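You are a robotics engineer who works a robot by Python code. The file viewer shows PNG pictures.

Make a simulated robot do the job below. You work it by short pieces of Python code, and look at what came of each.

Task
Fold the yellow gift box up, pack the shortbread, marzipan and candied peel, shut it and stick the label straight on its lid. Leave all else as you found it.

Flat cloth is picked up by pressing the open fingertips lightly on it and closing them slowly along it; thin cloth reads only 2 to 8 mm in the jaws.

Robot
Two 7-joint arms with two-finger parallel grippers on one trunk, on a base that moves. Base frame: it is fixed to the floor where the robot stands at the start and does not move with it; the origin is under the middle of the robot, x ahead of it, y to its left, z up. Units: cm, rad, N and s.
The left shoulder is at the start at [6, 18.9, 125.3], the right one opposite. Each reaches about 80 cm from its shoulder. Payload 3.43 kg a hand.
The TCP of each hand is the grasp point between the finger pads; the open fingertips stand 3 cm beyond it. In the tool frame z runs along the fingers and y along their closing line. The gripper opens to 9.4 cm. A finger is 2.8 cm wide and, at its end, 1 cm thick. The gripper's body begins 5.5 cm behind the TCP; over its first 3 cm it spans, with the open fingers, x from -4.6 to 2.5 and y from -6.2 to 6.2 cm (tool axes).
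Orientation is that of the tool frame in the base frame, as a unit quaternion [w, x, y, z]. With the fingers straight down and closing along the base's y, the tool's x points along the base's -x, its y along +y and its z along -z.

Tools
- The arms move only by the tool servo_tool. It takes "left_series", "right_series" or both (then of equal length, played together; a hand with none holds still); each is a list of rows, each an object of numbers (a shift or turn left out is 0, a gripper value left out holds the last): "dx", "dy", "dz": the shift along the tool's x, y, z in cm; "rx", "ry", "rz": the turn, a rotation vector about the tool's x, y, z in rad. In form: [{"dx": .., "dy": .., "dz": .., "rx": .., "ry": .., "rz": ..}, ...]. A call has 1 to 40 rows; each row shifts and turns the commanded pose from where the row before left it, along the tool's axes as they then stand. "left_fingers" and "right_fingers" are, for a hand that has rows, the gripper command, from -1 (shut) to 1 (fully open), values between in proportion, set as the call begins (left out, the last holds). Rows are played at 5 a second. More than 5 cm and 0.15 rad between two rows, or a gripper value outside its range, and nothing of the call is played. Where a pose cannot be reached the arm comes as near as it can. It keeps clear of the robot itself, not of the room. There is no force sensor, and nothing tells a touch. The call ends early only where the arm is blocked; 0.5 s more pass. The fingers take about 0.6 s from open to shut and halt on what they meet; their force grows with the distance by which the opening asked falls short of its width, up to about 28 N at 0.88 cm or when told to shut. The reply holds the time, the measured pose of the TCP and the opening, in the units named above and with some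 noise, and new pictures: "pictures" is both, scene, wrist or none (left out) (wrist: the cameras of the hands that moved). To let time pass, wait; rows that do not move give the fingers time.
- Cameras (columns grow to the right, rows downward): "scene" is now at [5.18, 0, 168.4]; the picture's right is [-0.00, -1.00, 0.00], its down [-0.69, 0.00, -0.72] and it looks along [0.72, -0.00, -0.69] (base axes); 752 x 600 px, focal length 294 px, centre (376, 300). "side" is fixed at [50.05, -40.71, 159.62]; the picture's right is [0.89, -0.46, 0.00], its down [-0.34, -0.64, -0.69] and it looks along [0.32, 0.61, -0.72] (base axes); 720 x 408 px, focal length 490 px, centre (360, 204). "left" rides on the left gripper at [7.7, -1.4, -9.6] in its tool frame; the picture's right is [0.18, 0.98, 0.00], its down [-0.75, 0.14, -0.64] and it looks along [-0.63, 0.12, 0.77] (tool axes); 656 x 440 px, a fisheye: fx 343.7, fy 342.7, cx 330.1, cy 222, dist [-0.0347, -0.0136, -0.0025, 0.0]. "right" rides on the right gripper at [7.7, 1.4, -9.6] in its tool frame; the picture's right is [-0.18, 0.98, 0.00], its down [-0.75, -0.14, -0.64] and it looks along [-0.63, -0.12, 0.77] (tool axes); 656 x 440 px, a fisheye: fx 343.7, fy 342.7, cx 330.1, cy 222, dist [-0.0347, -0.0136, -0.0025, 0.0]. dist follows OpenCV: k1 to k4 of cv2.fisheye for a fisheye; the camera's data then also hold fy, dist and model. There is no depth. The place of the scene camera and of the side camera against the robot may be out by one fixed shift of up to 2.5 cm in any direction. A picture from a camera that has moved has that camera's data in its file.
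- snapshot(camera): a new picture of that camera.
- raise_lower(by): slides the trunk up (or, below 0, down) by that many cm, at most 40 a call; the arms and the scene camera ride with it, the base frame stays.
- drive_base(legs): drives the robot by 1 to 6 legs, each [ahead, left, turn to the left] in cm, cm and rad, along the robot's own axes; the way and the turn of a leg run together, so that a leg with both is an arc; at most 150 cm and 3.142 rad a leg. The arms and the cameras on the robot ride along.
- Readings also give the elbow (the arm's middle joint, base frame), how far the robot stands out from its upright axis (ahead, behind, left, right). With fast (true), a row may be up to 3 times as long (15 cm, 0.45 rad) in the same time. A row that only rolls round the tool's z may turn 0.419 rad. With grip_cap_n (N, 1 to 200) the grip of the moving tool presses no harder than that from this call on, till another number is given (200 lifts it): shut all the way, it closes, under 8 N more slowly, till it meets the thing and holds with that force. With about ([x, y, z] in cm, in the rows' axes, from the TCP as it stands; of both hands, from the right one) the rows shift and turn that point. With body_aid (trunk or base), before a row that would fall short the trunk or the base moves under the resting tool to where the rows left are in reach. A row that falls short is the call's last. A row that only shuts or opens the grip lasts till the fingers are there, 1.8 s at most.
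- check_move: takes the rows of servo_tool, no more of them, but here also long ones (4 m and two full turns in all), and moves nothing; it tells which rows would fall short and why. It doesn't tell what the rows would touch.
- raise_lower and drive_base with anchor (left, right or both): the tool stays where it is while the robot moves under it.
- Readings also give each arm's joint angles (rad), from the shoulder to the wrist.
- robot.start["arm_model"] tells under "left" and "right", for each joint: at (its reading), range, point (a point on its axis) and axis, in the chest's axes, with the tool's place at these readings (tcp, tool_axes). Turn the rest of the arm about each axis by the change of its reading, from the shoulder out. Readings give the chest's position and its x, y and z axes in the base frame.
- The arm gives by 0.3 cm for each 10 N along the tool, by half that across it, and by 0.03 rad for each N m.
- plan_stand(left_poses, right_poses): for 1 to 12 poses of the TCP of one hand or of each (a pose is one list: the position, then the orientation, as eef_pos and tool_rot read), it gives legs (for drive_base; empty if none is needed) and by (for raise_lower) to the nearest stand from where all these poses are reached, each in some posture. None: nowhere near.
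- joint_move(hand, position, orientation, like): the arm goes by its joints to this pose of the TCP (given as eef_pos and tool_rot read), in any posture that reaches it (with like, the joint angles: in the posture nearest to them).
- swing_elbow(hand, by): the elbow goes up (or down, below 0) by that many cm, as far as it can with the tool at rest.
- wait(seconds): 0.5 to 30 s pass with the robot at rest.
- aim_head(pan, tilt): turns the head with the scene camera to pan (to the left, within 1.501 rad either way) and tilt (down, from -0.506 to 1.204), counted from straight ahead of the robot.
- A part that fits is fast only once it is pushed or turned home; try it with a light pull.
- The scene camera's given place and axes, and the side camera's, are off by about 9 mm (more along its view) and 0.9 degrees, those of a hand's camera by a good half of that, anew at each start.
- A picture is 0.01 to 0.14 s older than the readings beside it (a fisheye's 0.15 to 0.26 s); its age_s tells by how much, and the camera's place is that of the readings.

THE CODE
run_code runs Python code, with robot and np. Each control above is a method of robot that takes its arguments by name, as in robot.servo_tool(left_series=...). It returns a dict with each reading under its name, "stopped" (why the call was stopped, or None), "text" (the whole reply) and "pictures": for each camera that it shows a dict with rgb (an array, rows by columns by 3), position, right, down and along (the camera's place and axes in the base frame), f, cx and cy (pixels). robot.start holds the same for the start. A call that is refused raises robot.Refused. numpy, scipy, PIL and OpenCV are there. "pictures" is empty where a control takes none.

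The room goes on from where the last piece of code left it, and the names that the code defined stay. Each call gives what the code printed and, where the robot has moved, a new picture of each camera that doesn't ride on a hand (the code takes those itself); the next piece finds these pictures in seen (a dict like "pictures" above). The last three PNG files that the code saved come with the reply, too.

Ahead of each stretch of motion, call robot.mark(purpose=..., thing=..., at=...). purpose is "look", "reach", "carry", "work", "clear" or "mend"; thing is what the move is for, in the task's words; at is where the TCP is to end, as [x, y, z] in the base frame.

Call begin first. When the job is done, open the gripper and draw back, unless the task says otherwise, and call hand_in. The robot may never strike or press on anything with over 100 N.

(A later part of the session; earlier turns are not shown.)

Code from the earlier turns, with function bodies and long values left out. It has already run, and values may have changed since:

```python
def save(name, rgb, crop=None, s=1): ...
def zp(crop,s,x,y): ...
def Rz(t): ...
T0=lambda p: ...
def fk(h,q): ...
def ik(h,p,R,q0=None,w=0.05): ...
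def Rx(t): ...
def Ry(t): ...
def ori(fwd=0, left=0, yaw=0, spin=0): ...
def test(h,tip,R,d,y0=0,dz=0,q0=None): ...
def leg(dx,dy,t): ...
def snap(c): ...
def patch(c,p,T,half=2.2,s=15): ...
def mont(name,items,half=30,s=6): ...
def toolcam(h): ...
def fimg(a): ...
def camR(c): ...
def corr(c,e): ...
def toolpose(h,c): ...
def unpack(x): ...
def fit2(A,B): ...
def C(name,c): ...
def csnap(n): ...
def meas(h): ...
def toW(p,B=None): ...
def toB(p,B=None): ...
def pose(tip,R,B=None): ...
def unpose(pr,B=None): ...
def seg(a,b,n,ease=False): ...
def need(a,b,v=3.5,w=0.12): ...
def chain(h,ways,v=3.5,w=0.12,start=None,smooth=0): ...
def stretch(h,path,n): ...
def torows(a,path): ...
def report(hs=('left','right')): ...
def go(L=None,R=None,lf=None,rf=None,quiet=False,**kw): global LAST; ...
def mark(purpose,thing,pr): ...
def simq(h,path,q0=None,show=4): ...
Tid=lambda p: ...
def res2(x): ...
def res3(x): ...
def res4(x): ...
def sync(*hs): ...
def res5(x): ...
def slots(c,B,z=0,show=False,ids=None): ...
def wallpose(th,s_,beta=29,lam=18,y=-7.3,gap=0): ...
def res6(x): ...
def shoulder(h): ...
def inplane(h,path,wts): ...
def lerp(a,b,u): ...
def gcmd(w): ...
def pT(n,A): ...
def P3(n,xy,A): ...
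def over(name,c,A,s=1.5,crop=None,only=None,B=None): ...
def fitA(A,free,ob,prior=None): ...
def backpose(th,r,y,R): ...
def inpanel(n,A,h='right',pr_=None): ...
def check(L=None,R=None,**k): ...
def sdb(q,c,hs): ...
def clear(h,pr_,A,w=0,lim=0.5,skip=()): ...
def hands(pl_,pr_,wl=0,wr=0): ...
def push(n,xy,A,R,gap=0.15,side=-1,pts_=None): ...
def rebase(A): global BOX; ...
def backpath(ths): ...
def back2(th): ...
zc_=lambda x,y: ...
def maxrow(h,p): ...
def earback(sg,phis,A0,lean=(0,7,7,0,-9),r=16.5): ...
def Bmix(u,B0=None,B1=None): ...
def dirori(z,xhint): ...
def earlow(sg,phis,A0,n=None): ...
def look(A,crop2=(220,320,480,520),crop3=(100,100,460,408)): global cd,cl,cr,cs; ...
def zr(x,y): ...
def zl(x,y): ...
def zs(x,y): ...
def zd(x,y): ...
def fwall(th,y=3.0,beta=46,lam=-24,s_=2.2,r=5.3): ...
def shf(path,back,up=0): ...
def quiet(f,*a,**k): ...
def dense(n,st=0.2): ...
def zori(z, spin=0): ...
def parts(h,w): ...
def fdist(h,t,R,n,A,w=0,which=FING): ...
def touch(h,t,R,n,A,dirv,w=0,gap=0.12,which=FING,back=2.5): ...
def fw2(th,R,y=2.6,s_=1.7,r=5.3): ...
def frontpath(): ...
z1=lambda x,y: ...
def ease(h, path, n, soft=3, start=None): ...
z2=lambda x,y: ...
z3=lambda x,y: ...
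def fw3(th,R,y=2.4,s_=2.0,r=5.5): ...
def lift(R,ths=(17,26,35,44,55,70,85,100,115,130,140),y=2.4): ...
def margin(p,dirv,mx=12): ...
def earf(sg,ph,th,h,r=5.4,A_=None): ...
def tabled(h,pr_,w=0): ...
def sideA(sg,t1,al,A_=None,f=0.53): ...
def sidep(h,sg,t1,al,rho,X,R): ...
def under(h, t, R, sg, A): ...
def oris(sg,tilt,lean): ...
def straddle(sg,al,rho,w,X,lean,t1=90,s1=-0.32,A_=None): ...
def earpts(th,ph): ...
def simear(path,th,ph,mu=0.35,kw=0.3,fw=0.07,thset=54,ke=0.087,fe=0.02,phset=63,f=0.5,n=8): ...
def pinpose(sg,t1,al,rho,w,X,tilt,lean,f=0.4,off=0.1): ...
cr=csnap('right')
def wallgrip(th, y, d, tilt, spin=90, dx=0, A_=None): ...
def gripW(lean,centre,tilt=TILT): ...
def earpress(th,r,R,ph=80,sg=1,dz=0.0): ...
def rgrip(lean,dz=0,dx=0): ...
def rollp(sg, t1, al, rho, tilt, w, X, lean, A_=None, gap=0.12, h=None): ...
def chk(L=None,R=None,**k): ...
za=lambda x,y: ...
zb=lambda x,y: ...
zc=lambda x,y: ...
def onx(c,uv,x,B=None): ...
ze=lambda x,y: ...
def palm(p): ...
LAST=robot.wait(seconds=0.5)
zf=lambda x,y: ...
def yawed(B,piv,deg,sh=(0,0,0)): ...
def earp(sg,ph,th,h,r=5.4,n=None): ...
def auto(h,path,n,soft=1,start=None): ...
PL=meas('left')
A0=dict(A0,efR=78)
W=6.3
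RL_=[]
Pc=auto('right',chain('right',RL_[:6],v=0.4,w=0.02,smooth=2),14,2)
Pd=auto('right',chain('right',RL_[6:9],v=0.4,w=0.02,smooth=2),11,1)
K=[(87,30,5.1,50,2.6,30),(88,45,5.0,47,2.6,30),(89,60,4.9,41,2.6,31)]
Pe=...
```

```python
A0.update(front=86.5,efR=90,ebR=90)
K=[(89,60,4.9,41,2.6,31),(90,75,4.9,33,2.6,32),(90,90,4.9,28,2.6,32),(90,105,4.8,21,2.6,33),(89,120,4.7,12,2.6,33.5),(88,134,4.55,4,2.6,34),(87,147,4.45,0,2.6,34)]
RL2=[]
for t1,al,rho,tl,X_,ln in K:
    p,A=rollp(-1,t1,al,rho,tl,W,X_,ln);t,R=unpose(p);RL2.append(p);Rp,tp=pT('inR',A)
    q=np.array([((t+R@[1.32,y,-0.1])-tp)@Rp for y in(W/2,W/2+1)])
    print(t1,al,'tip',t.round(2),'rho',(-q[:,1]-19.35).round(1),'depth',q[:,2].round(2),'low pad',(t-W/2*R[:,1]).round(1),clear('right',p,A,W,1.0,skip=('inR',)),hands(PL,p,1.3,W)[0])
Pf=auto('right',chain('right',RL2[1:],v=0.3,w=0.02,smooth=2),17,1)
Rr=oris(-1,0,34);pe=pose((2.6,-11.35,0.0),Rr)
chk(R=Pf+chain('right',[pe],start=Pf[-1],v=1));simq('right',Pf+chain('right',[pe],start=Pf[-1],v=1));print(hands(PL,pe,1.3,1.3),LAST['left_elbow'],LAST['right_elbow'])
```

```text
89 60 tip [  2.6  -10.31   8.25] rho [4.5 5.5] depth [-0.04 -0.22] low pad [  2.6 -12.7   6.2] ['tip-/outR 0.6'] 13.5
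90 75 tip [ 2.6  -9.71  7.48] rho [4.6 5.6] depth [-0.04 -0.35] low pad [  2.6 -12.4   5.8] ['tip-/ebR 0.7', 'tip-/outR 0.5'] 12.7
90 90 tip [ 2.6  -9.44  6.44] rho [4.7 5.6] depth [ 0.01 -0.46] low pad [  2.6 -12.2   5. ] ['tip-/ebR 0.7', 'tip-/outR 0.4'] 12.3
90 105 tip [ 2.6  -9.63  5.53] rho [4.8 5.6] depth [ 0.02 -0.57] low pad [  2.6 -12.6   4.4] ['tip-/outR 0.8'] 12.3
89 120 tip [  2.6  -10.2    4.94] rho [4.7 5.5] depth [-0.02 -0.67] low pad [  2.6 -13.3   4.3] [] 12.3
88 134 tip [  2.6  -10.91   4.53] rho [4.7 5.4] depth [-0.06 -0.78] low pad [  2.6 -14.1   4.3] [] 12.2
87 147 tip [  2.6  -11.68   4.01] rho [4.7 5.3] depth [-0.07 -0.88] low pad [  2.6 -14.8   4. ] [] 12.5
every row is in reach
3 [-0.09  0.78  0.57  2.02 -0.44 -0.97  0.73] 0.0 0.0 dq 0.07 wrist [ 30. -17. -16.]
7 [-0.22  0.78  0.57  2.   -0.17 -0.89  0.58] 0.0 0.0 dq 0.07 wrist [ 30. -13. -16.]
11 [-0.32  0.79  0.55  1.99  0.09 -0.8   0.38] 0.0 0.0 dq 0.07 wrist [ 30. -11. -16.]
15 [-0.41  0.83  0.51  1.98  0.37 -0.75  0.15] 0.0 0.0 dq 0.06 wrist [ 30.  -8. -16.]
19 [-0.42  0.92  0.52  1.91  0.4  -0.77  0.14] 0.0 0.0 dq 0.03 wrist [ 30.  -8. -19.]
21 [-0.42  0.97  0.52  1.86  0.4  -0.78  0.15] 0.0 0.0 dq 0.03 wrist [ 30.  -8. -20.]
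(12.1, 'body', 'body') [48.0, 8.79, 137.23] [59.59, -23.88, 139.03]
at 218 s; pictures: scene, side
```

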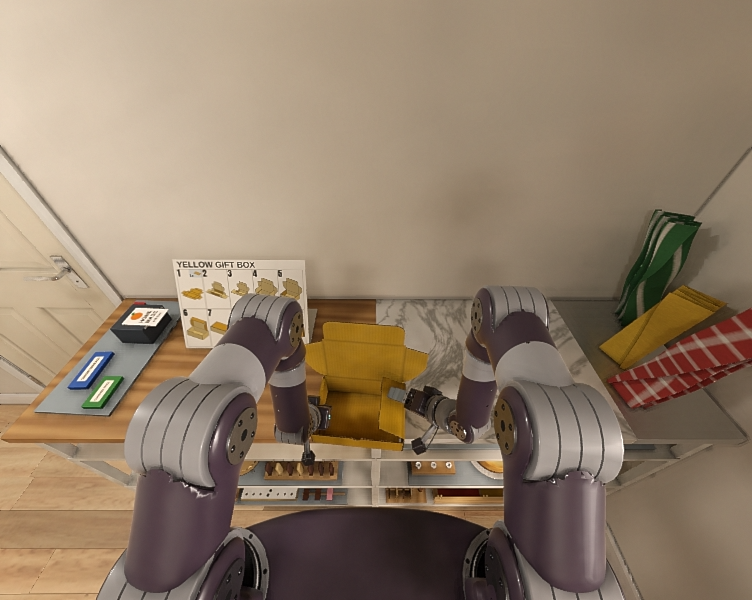

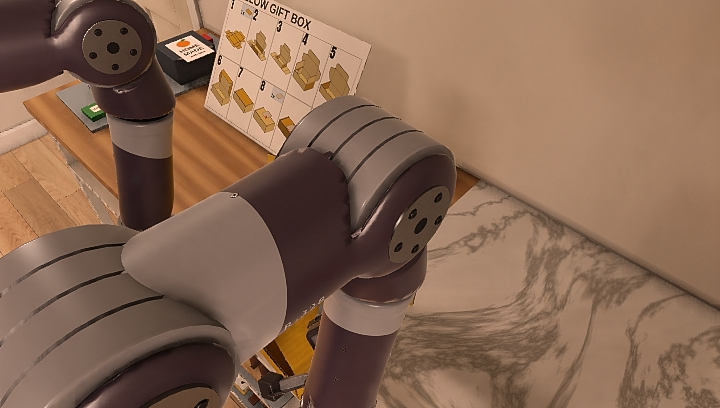

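```python
ks=RL2[1:5]+[pose((2.6,-10.7,4.45),oris(-1,5,34)),pose((2.6,-11.1,4.0),Rr)]
Pf=auto('right',chain('right',ks,v=0.3,w=0.02,smooth=2),15,1)
mark('work','right side wall of the gift box',Pf[-1]);go(R=Pf)
look(dict(sideA(-1,88,140)),crop3=(160,150,520,408))
```

```text
left tip [ 0.4  11.51  2.33] err [0.02 0.05 0.18] rot [-0.1 -0.5  0.5] open 1.32 q [-0.15  0.81  0.68  1.9   0.04 -0.85  0.02]
right tip [  2.67 -10.9    3.97] err [ 0.07  0.2  -0.03] rot [0.  0.3 0.2] open 6.36 q [-0.44  0.83  0.52  1.96  0.42 -0.74  0.12]
at 221 s; pictures: scene, side, o1.png, o2.png, o3.png
```

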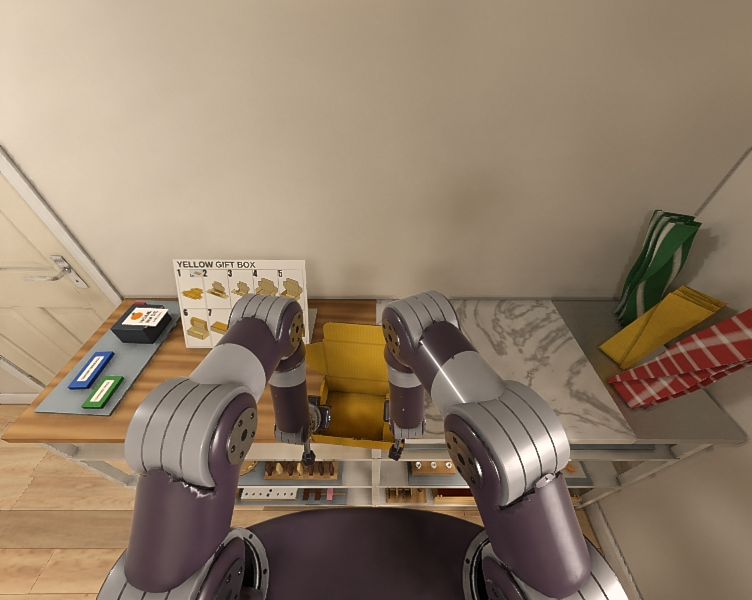

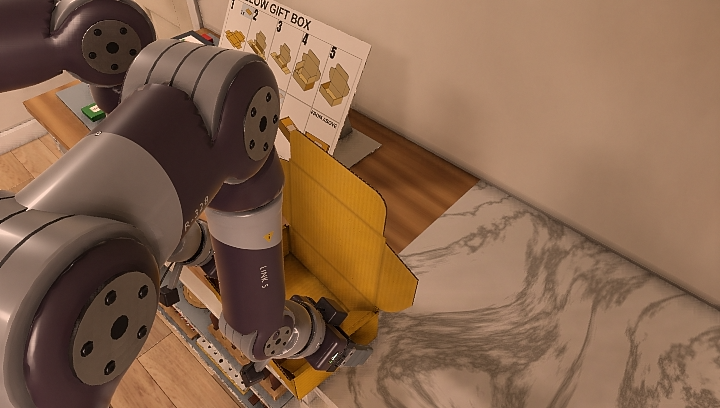

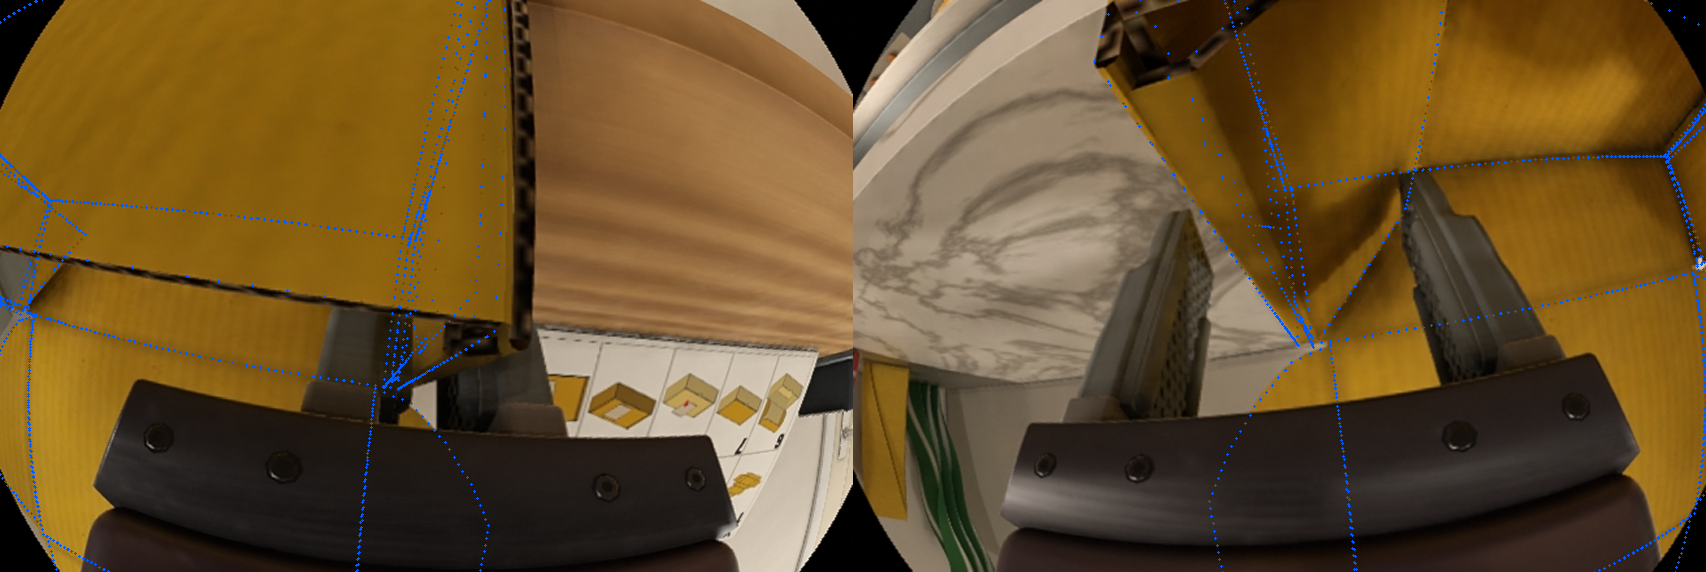

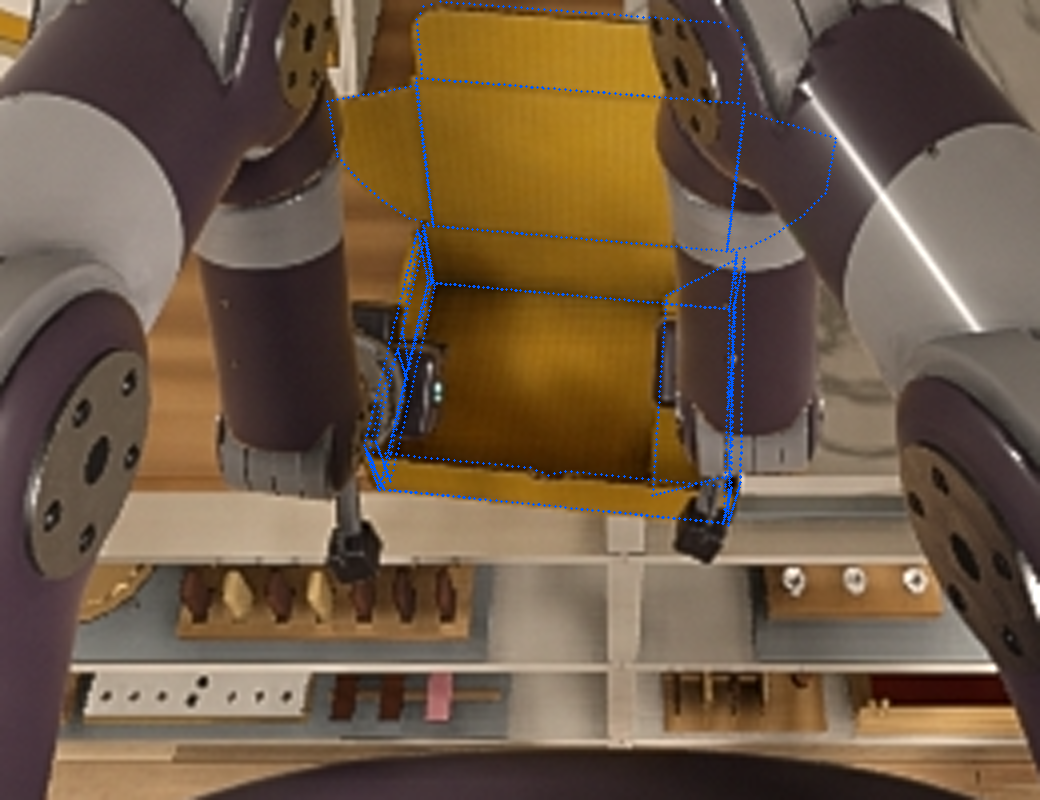

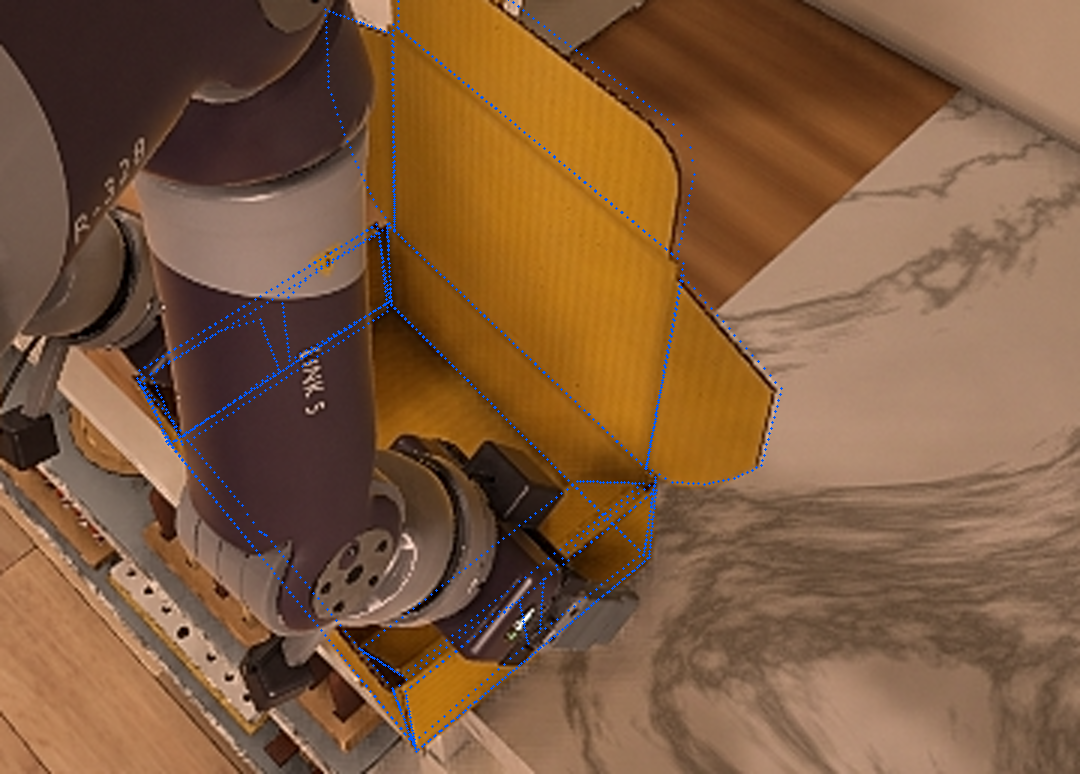

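```python
Pg=[pose((2.6,y,z),Rr) for y,z in[(-11.35,3.6),(-11.42,3.25),(-11.42,3.0),(-11.42,2.5),(-11.42,1.9),(-11.42,1.3),(-11.42,0.8),(-11.42,0.4),(-11.42,0.1),(-11.42,-0.1),(-11.42,-0.1),(-11.42,-0.1)]]
mark('work','right side wall of the gift box',Pg[-1]);go(R=Pg,rf=gcmd(0.95));print(LAST['text'][:40])
A1=sideA(-1,90,180,f=0.48);look(A1,crop3=(160,150,520,408));save('a.png',cr['rgb'],(150,150,450,400),4)
```

```text
left tip [ 0.24 11.44  2.28] err [-0.13 -0.02  0.13] rot [ 0.1 -0.6  0.4] open 1.31 q [-0.15  0.82  0.68  1.9   0.04 -0.85  0.01]
right tip [  2.41 -11.14   1.12] err [-0.19  0.28  1.22] rot [ 0.6  1.2 -0.2] open 1.63 q [-0.42  0.92  0.54  1.87  0.39 -0.74  0.15]
clock: 224.1
left_eef_pos: [55.87, 11.08
at 224 s; pictures: scene, side, o2.png, o3.png, a.png
```

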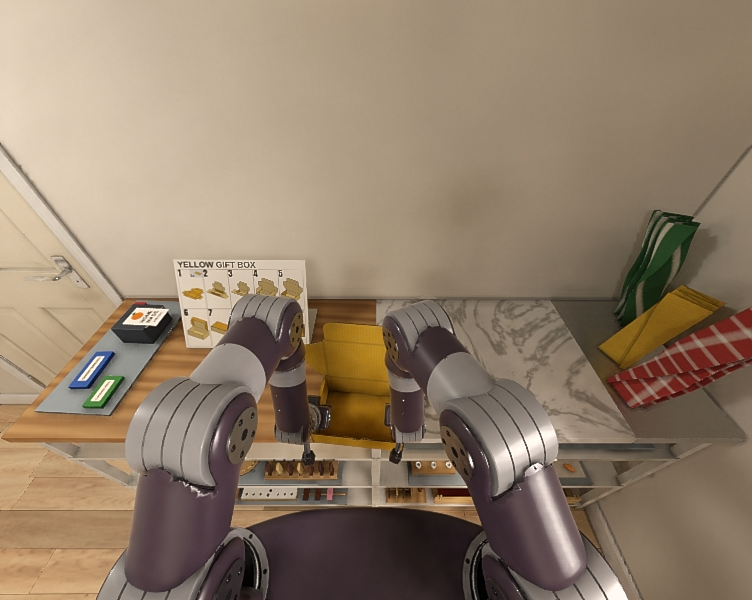

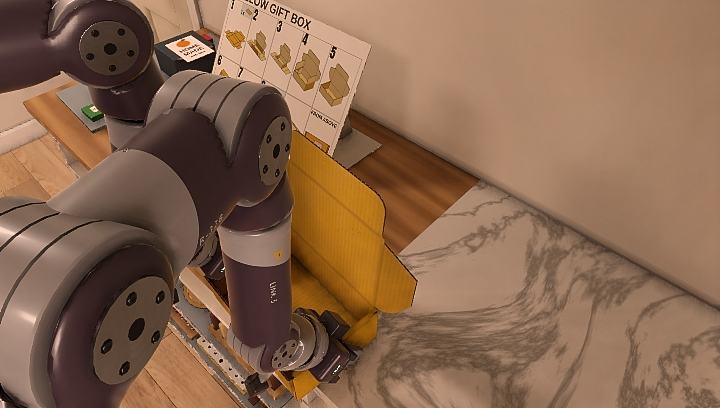

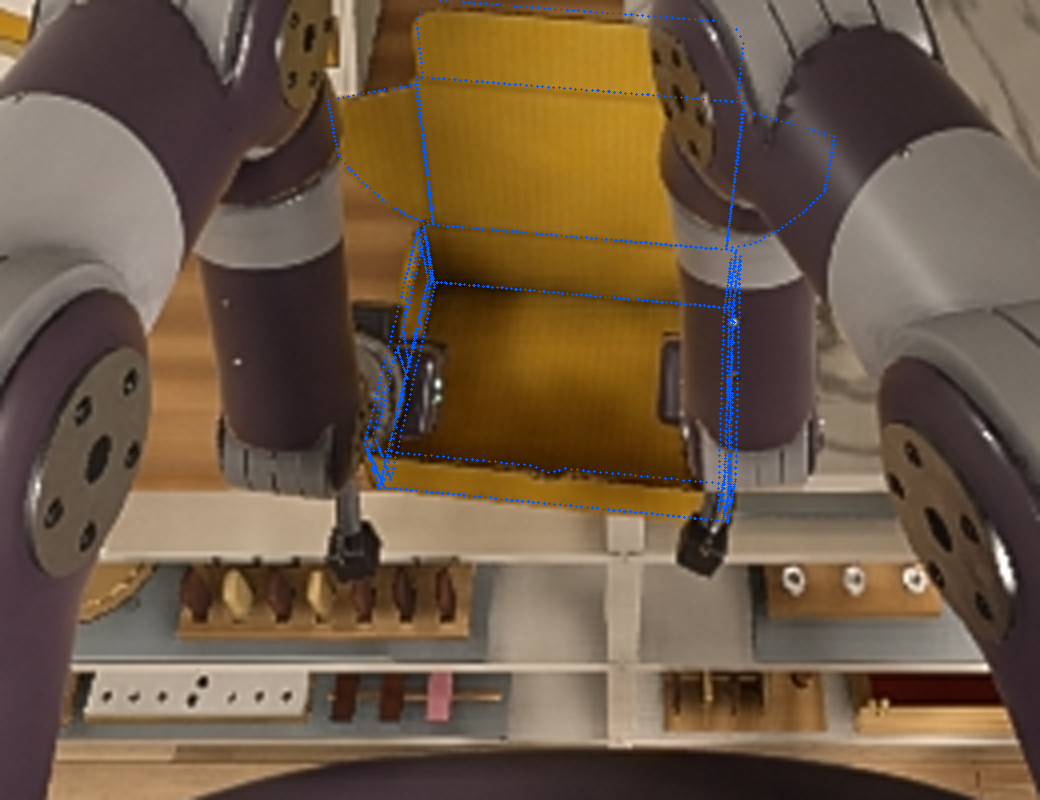

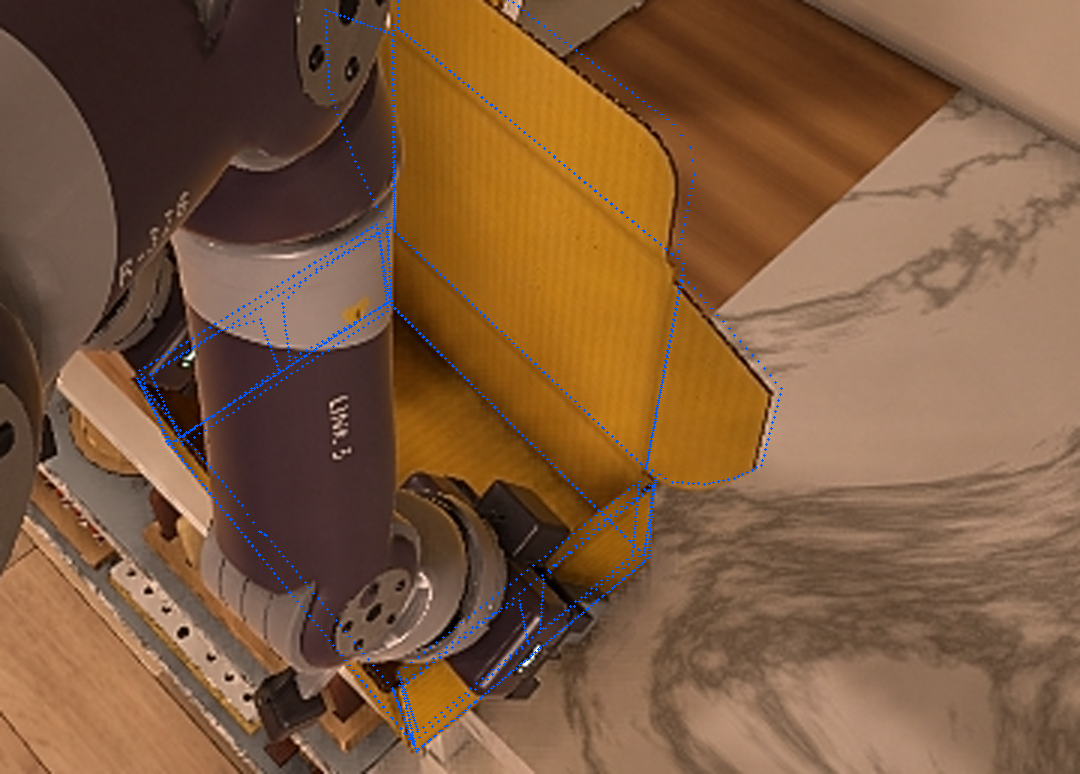

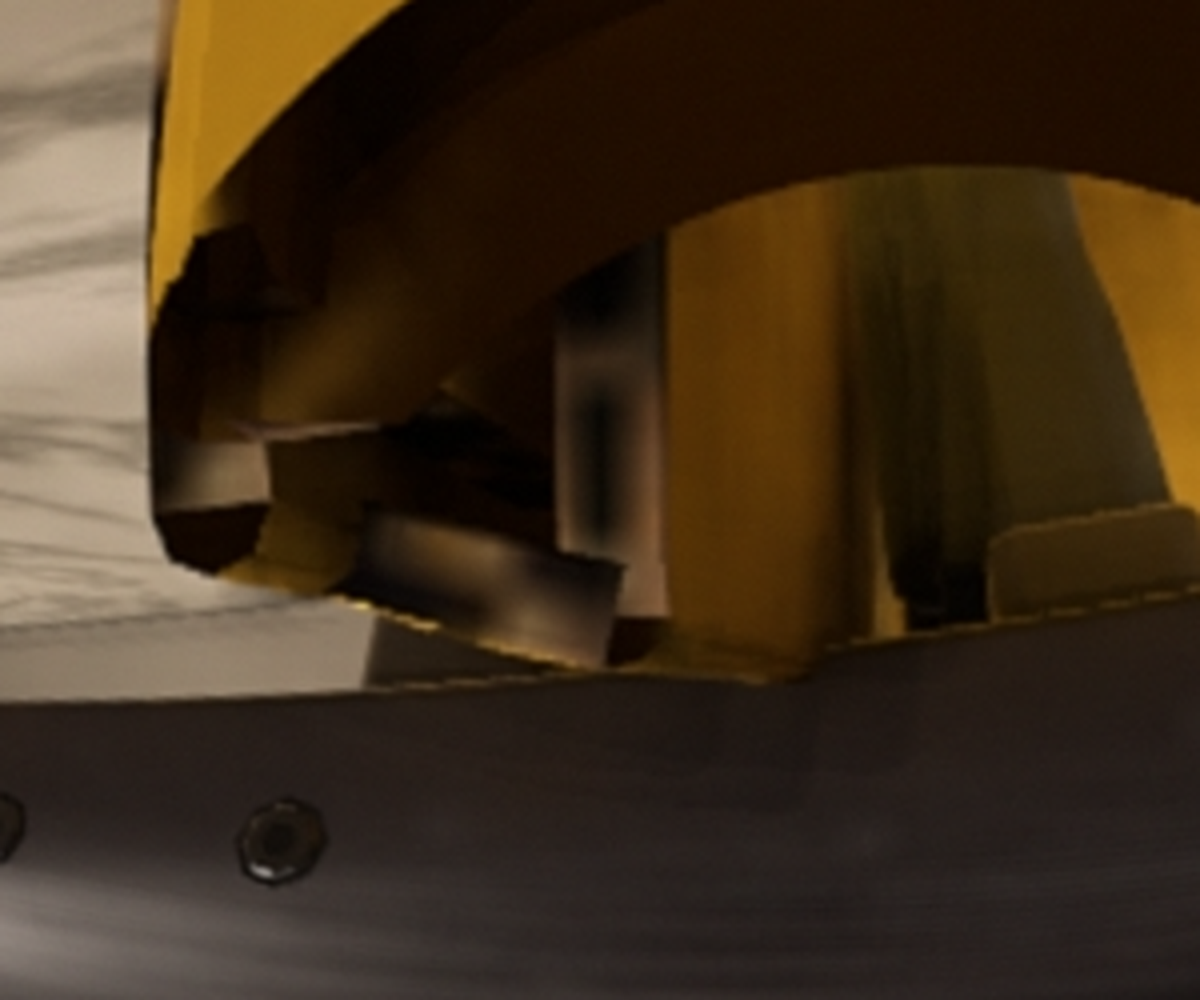

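```python
Pg=[pose((2.6,-11.42,z),Rr) for z in(0.5,0.9,1.0,1.0)]
mark('work','right side wall of the gift box',Pg[-1]);go(R=Pg,rf=-1)
cr=csnap('right');save('a.png',cr['rgb'],(150,150,450,400),4)
```

```text
left tip [ 0.33 11.4   2.28] err [-0.05 -0.06  0.13] rot [-0.1 -0.5  0.2] open 1.31 q [-0.15  0.81  0.68  1.9   0.03 -0.85  0.02]
right tip [  2.48 -11.21   1.05] err [-0.12  0.21  0.05] rot [ 0.2  1.3 -0.3] open 1.62 q [-0.42  0.91  0.54  1.88  0.4  -0.74  0.14]
at 225 s; pictures: scene, side, a.png
```

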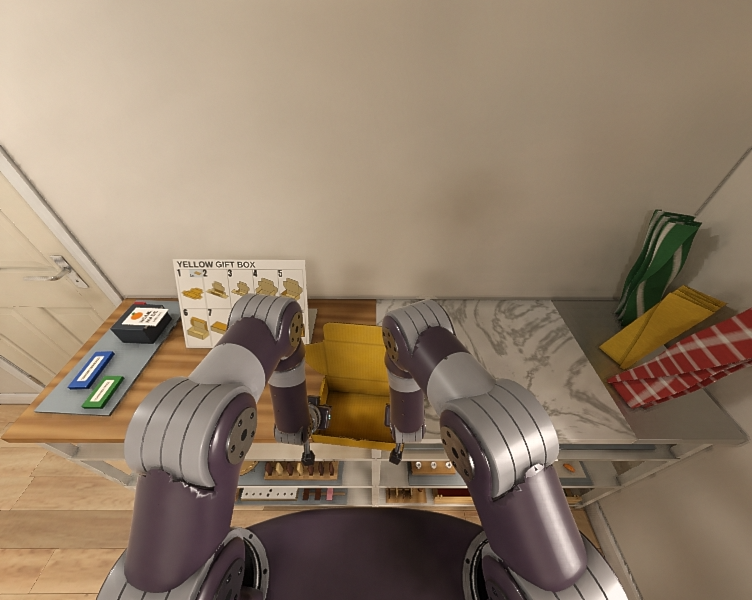

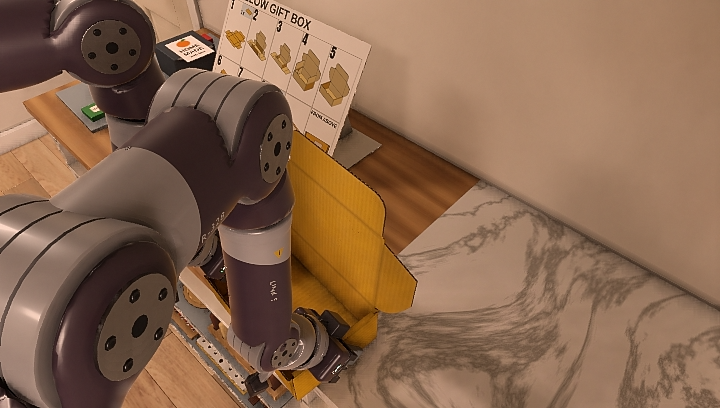

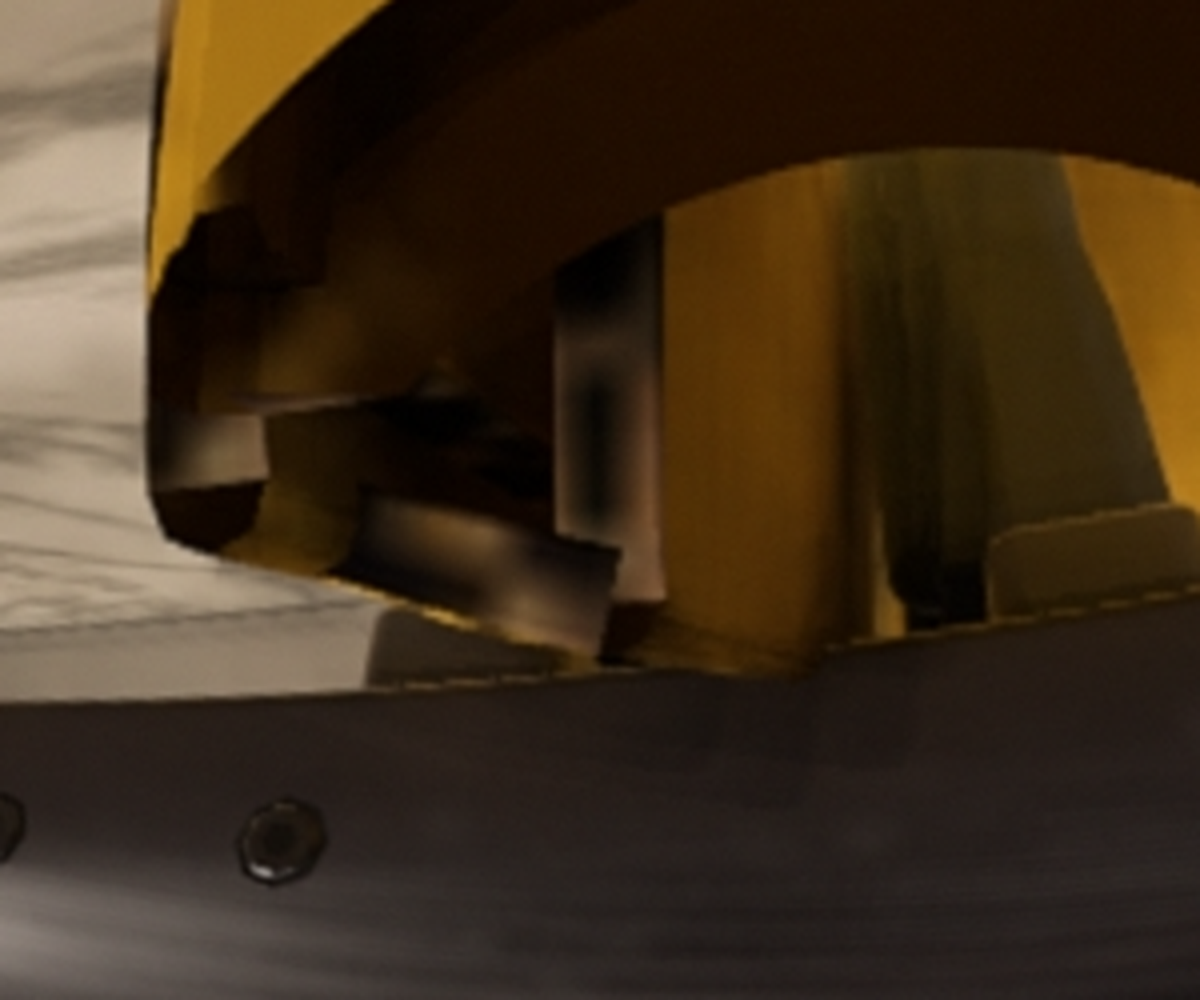

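```python
zg=lambda x,y: zp((150,150),4,x,y)
for nm,xy in dict(inner_top=(600,652),outer_top=(335,572),inner_face_top=(665,598),inner_face_low=(663,215),inner_back_low=(553,270),outwall_out_top=(150,490),outwall_out_low=(150,310),outwall_in_top=(266,478)).items():
    print(nm,[onx(cr,zg(*xy),x).round(2) for x in(-7.3,-7.6,-7.8)])
print(toB(cr['position']).round(2))
save('a.png',cr['rgb'],None,2)
cs=csnap('scene');cl=csnap('left');save('b.png',cl['rgb'],(0,140,160,300),6)
```

```text
inner_top [array([ -7.3 , -11.06,   7.13]), array([ -7.6 , -10.98,   7.14]), array([ -7.8 , -10.93,   7.16])]
outer_top [array([ -7.3 , -11.64,   6.9 ]), array([ -7.6 , -11.5 ,   6.94]), array([ -7.8 , -11.41,   6.97])]
inner_face_top [array([ -7.3 , -10.91,   7.03]), array([ -7.6 , -10.85,   7.06]), array([ -7.8 , -10.81,   7.08])]
inner_face_low [array([ -7.3 , -10.83,   6.2 ]), array([ -7.6 , -10.78,   6.32]), array([ -7.8 , -10.75,   6.4 ])]
inner_back_low [array([ -7.3 , -11.09,   6.29]), array([ -7.6 , -11.01,   6.4 ]), array([ -7.8 , -10.96,   6.47])]
outwall_out_top [array([ -7.3 , -12.13,   6.67]), array([ -7.6 , -11.94,   6.74]), array([ -7.8 , -11.81,   6.78])]
outwall_out_low [array([ -7.3 , -12.13,   6.22]), array([ -7.6 , -11.94,   6.34]), array([ -7.8 , -11.81,   6.41])]
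outwall_in_top [array([ -7.3 , -11.8 ,   6.67]), array([ -7.6 , -11.65,   6.74]), array([ -7.8 , -11.54,   6.79])]
[-10.05 -10.37   7.3 ]
at 225 s; pictures: a.png, b.png
```

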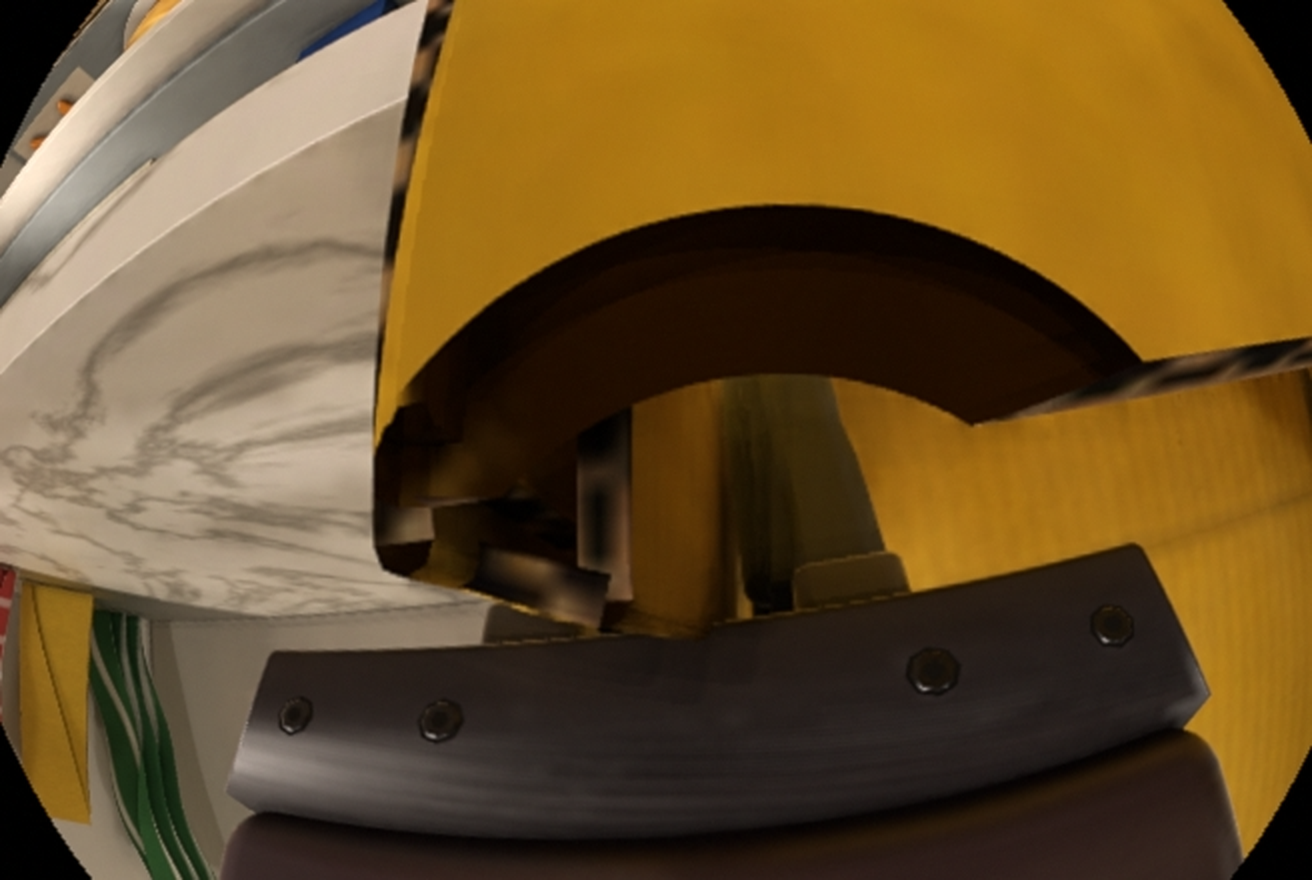

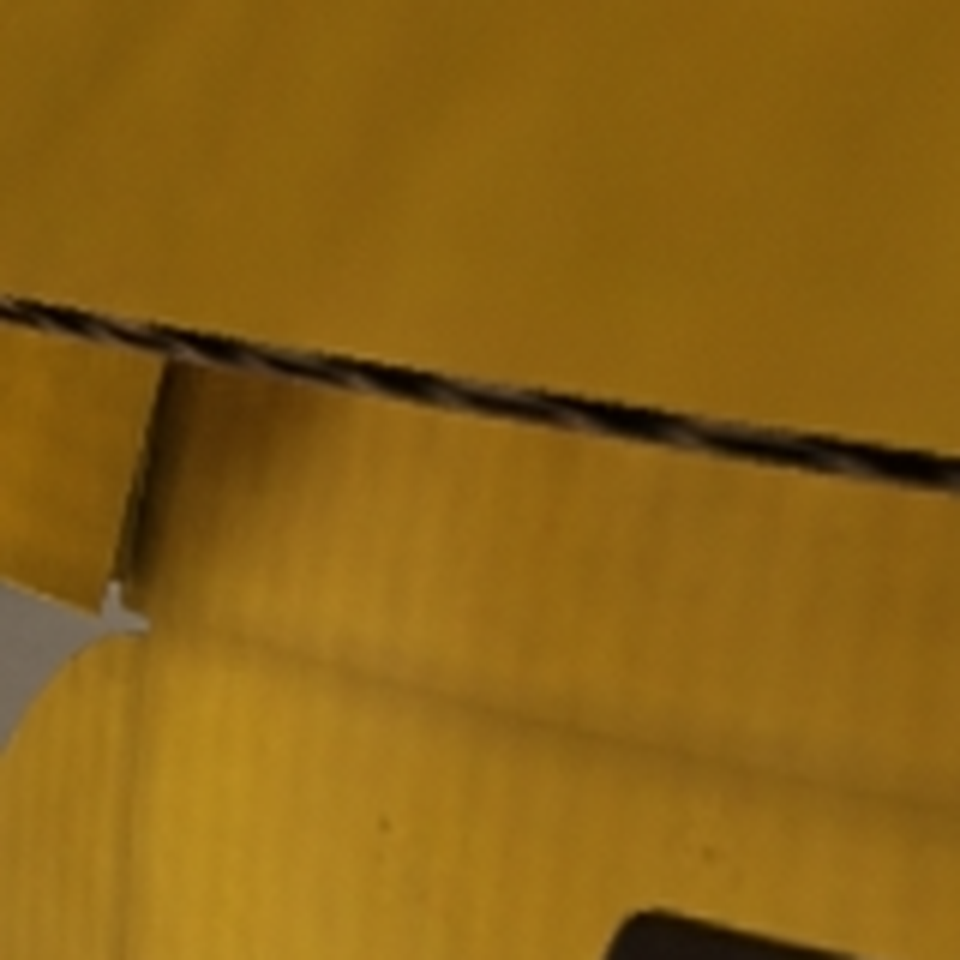

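```python
Pg=[pose((2.6,-11.36,z),Rr) for z in(1.2,1.8,2.3)]
mark('mend','right side wall of the gift box',Pg[-1]);go(R=Pg,rf=gcmd(2.3),quiet=True)
go(R=[Pg[-1]]*3,rf=-1)
cr=csnap('right');save('a.png',cr['rgb'],(150,50,450,300),4)
```

```text
left tip [ 0.3  11.58  2.28] err [-0.08  0.12  0.13] rot [ 0.2 -0.4  0.3] open 1.31 q [-0.15  0.81  0.68  1.9   0.04 -0.85  0.01]
right tip [  2.66 -11.26   2.25] err [ 0.06  0.1  -0.05] rot [-0.4  0.4 -0.4] open 1.29 q [-0.43  0.87  0.54  1.91  0.43 -0.75  0.12]
at 227 s; pictures: scene, side, a.png
```

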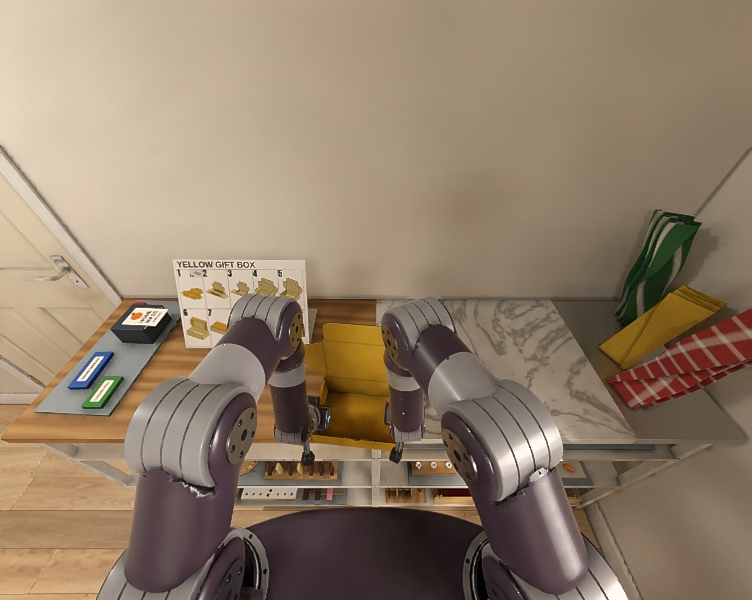

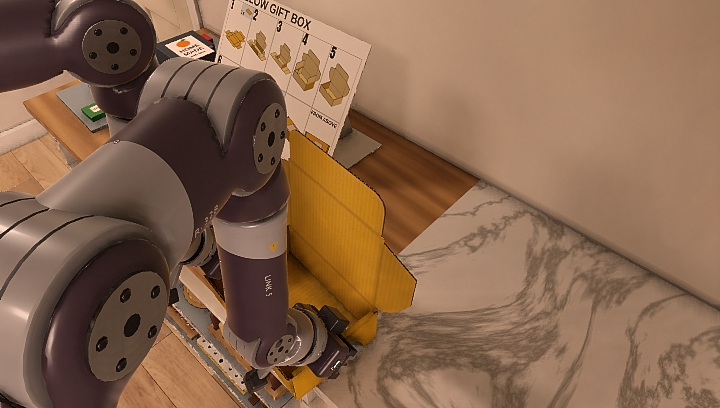

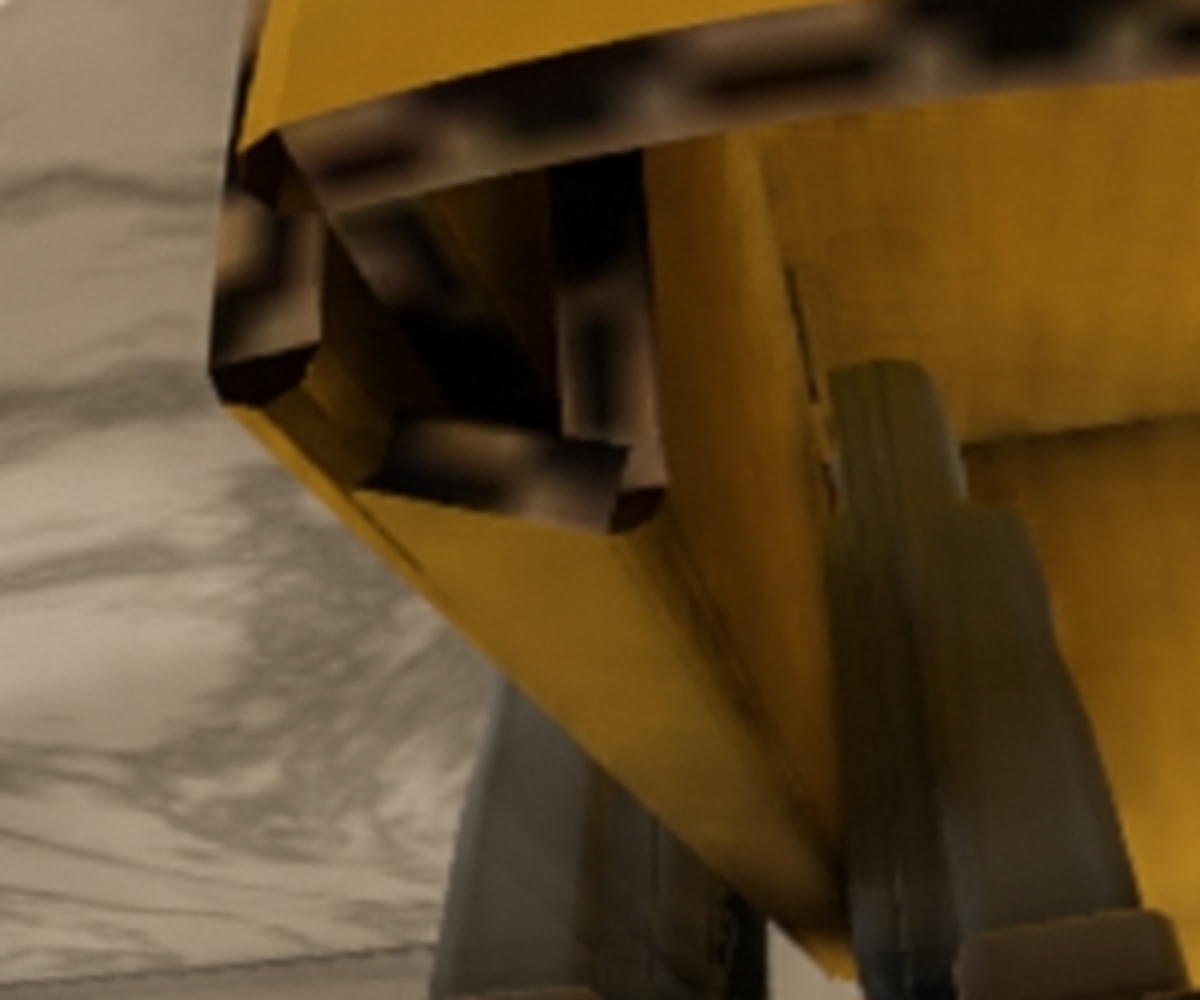

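```python
Pg=[pose((2.6,-11.36,z),Rr) for z in(1.9,1.4,0.9,0.45,0.1,-0.15,-0.25,-0.25,-0.25,-0.25)]
mark('work','right side wall of the gift box',Pg[-1]);go(R=Pg,rf=-1,grip_cap_n=15)
LAST=robot.wait(seconds=0.6);report(('right',))
cr=csnap('right');save('a.png',cr['rgb'],(150,150,450,400),4)
```

```text
left tip [ 0.27 11.52  2.23] err [-0.11  0.07  0.08] rot [ 0.3 -0.3  0.4] open 1.31 q [-0.15  0.82  0.67  1.9   0.04 -0.84  0.01]
right tip [  2.45 -11.3    0.8 ] err [-0.15  0.06  1.05] rot [-0.3  1.9 -0.5] open 1.39 q [-0.42  0.92  0.54  1.87  0.42 -0.72  0.12]
right tip [  2.48 -11.24   0.92] err [-0.12  0.12  1.17] rot [-0.2  2.1 -0.3] open 1.39 q [-0.42  0.92  0.53  1.87  0.41 -0.71  0.12]
at 230 s; pictures: scene, side, a.png
```

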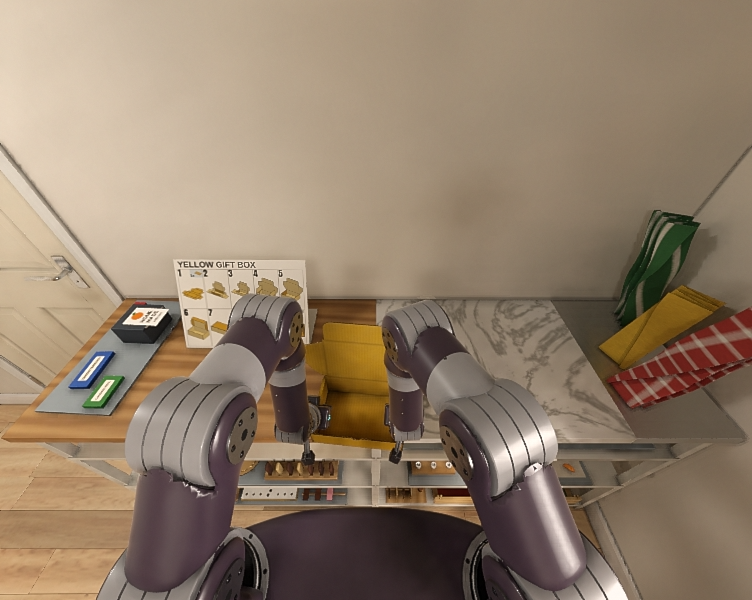

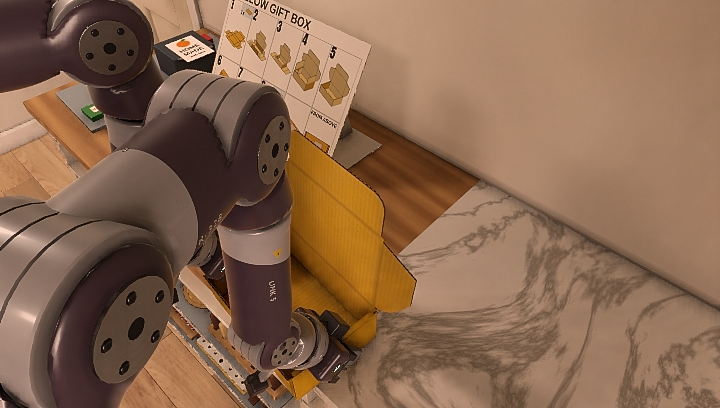

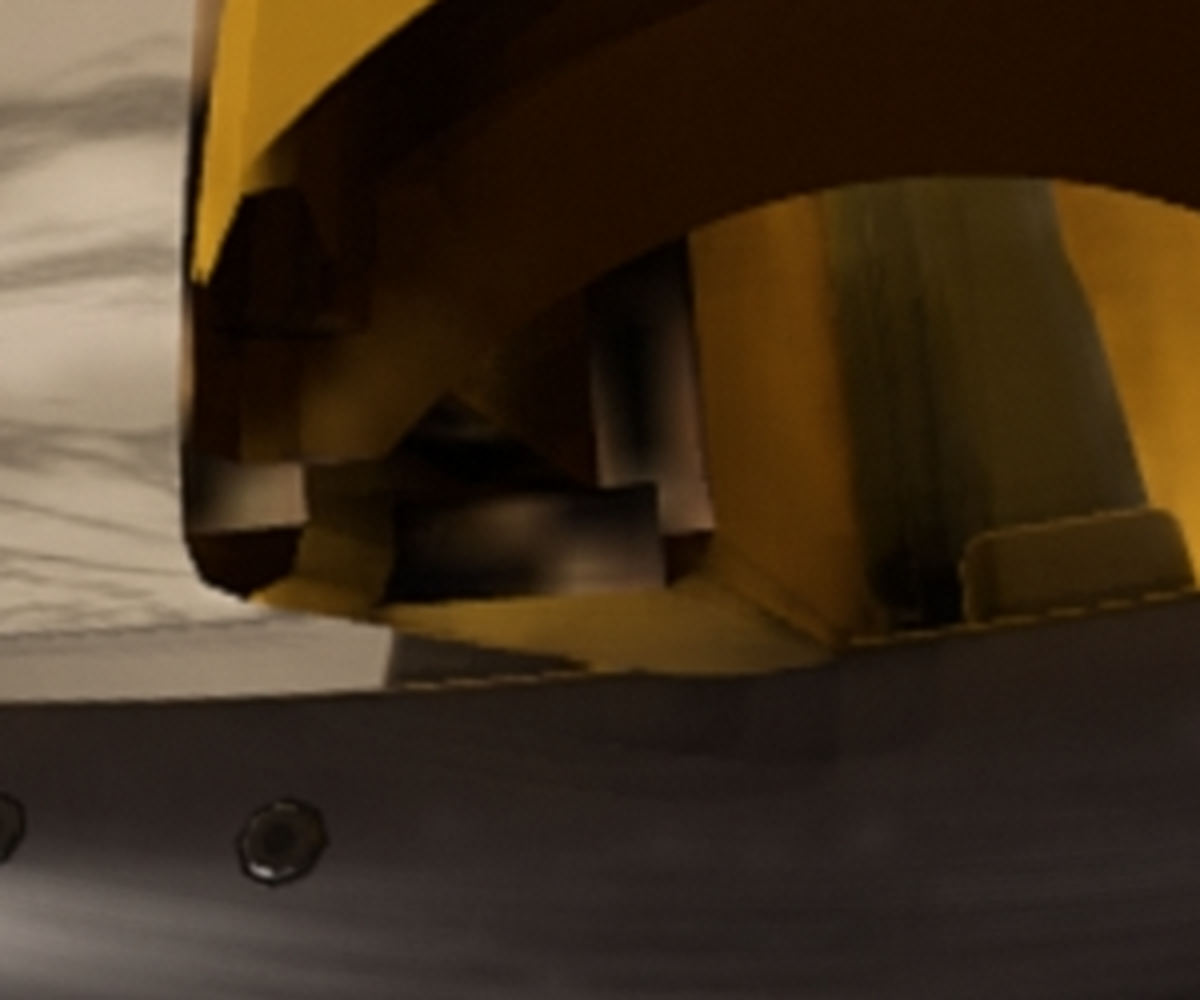

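```python
Pg=[pose((2.6,-11.36,z),Rr) for z in(-0.1,-0.1,-0.1,0.6,1.4,2.2,2.6)]
mark('work','right side wall of the gift box',Pg[-1]);go(R=Pg,rf=gcmd(2.8),grip_cap_n=200)
A0=dict(sideA(-1,89,180,f=0.48));look(A0,crop3=(160,150,520,408));save('a.png',cr['rgb'],(150,20,450,300),4)
```

```text
left tip [ 0.42 11.56  2.35] err [0.05 0.1  0.2 ] rot [-0.1 -0.2  0.4] open 1.31 q [-0.15  0.81  0.68  1.9   0.04 -0.85  0.02]
right tip [  2.61 -11.19   2.55] err [ 0.01  0.17 -0.05] rot [-0.3  0.3 -0.2] open 2.88 q [-0.43  0.86  0.55  1.91  0.42 -0.75  0.12]
at 231 s; pictures: scene, side, o2.png, o3.png, a.png
```

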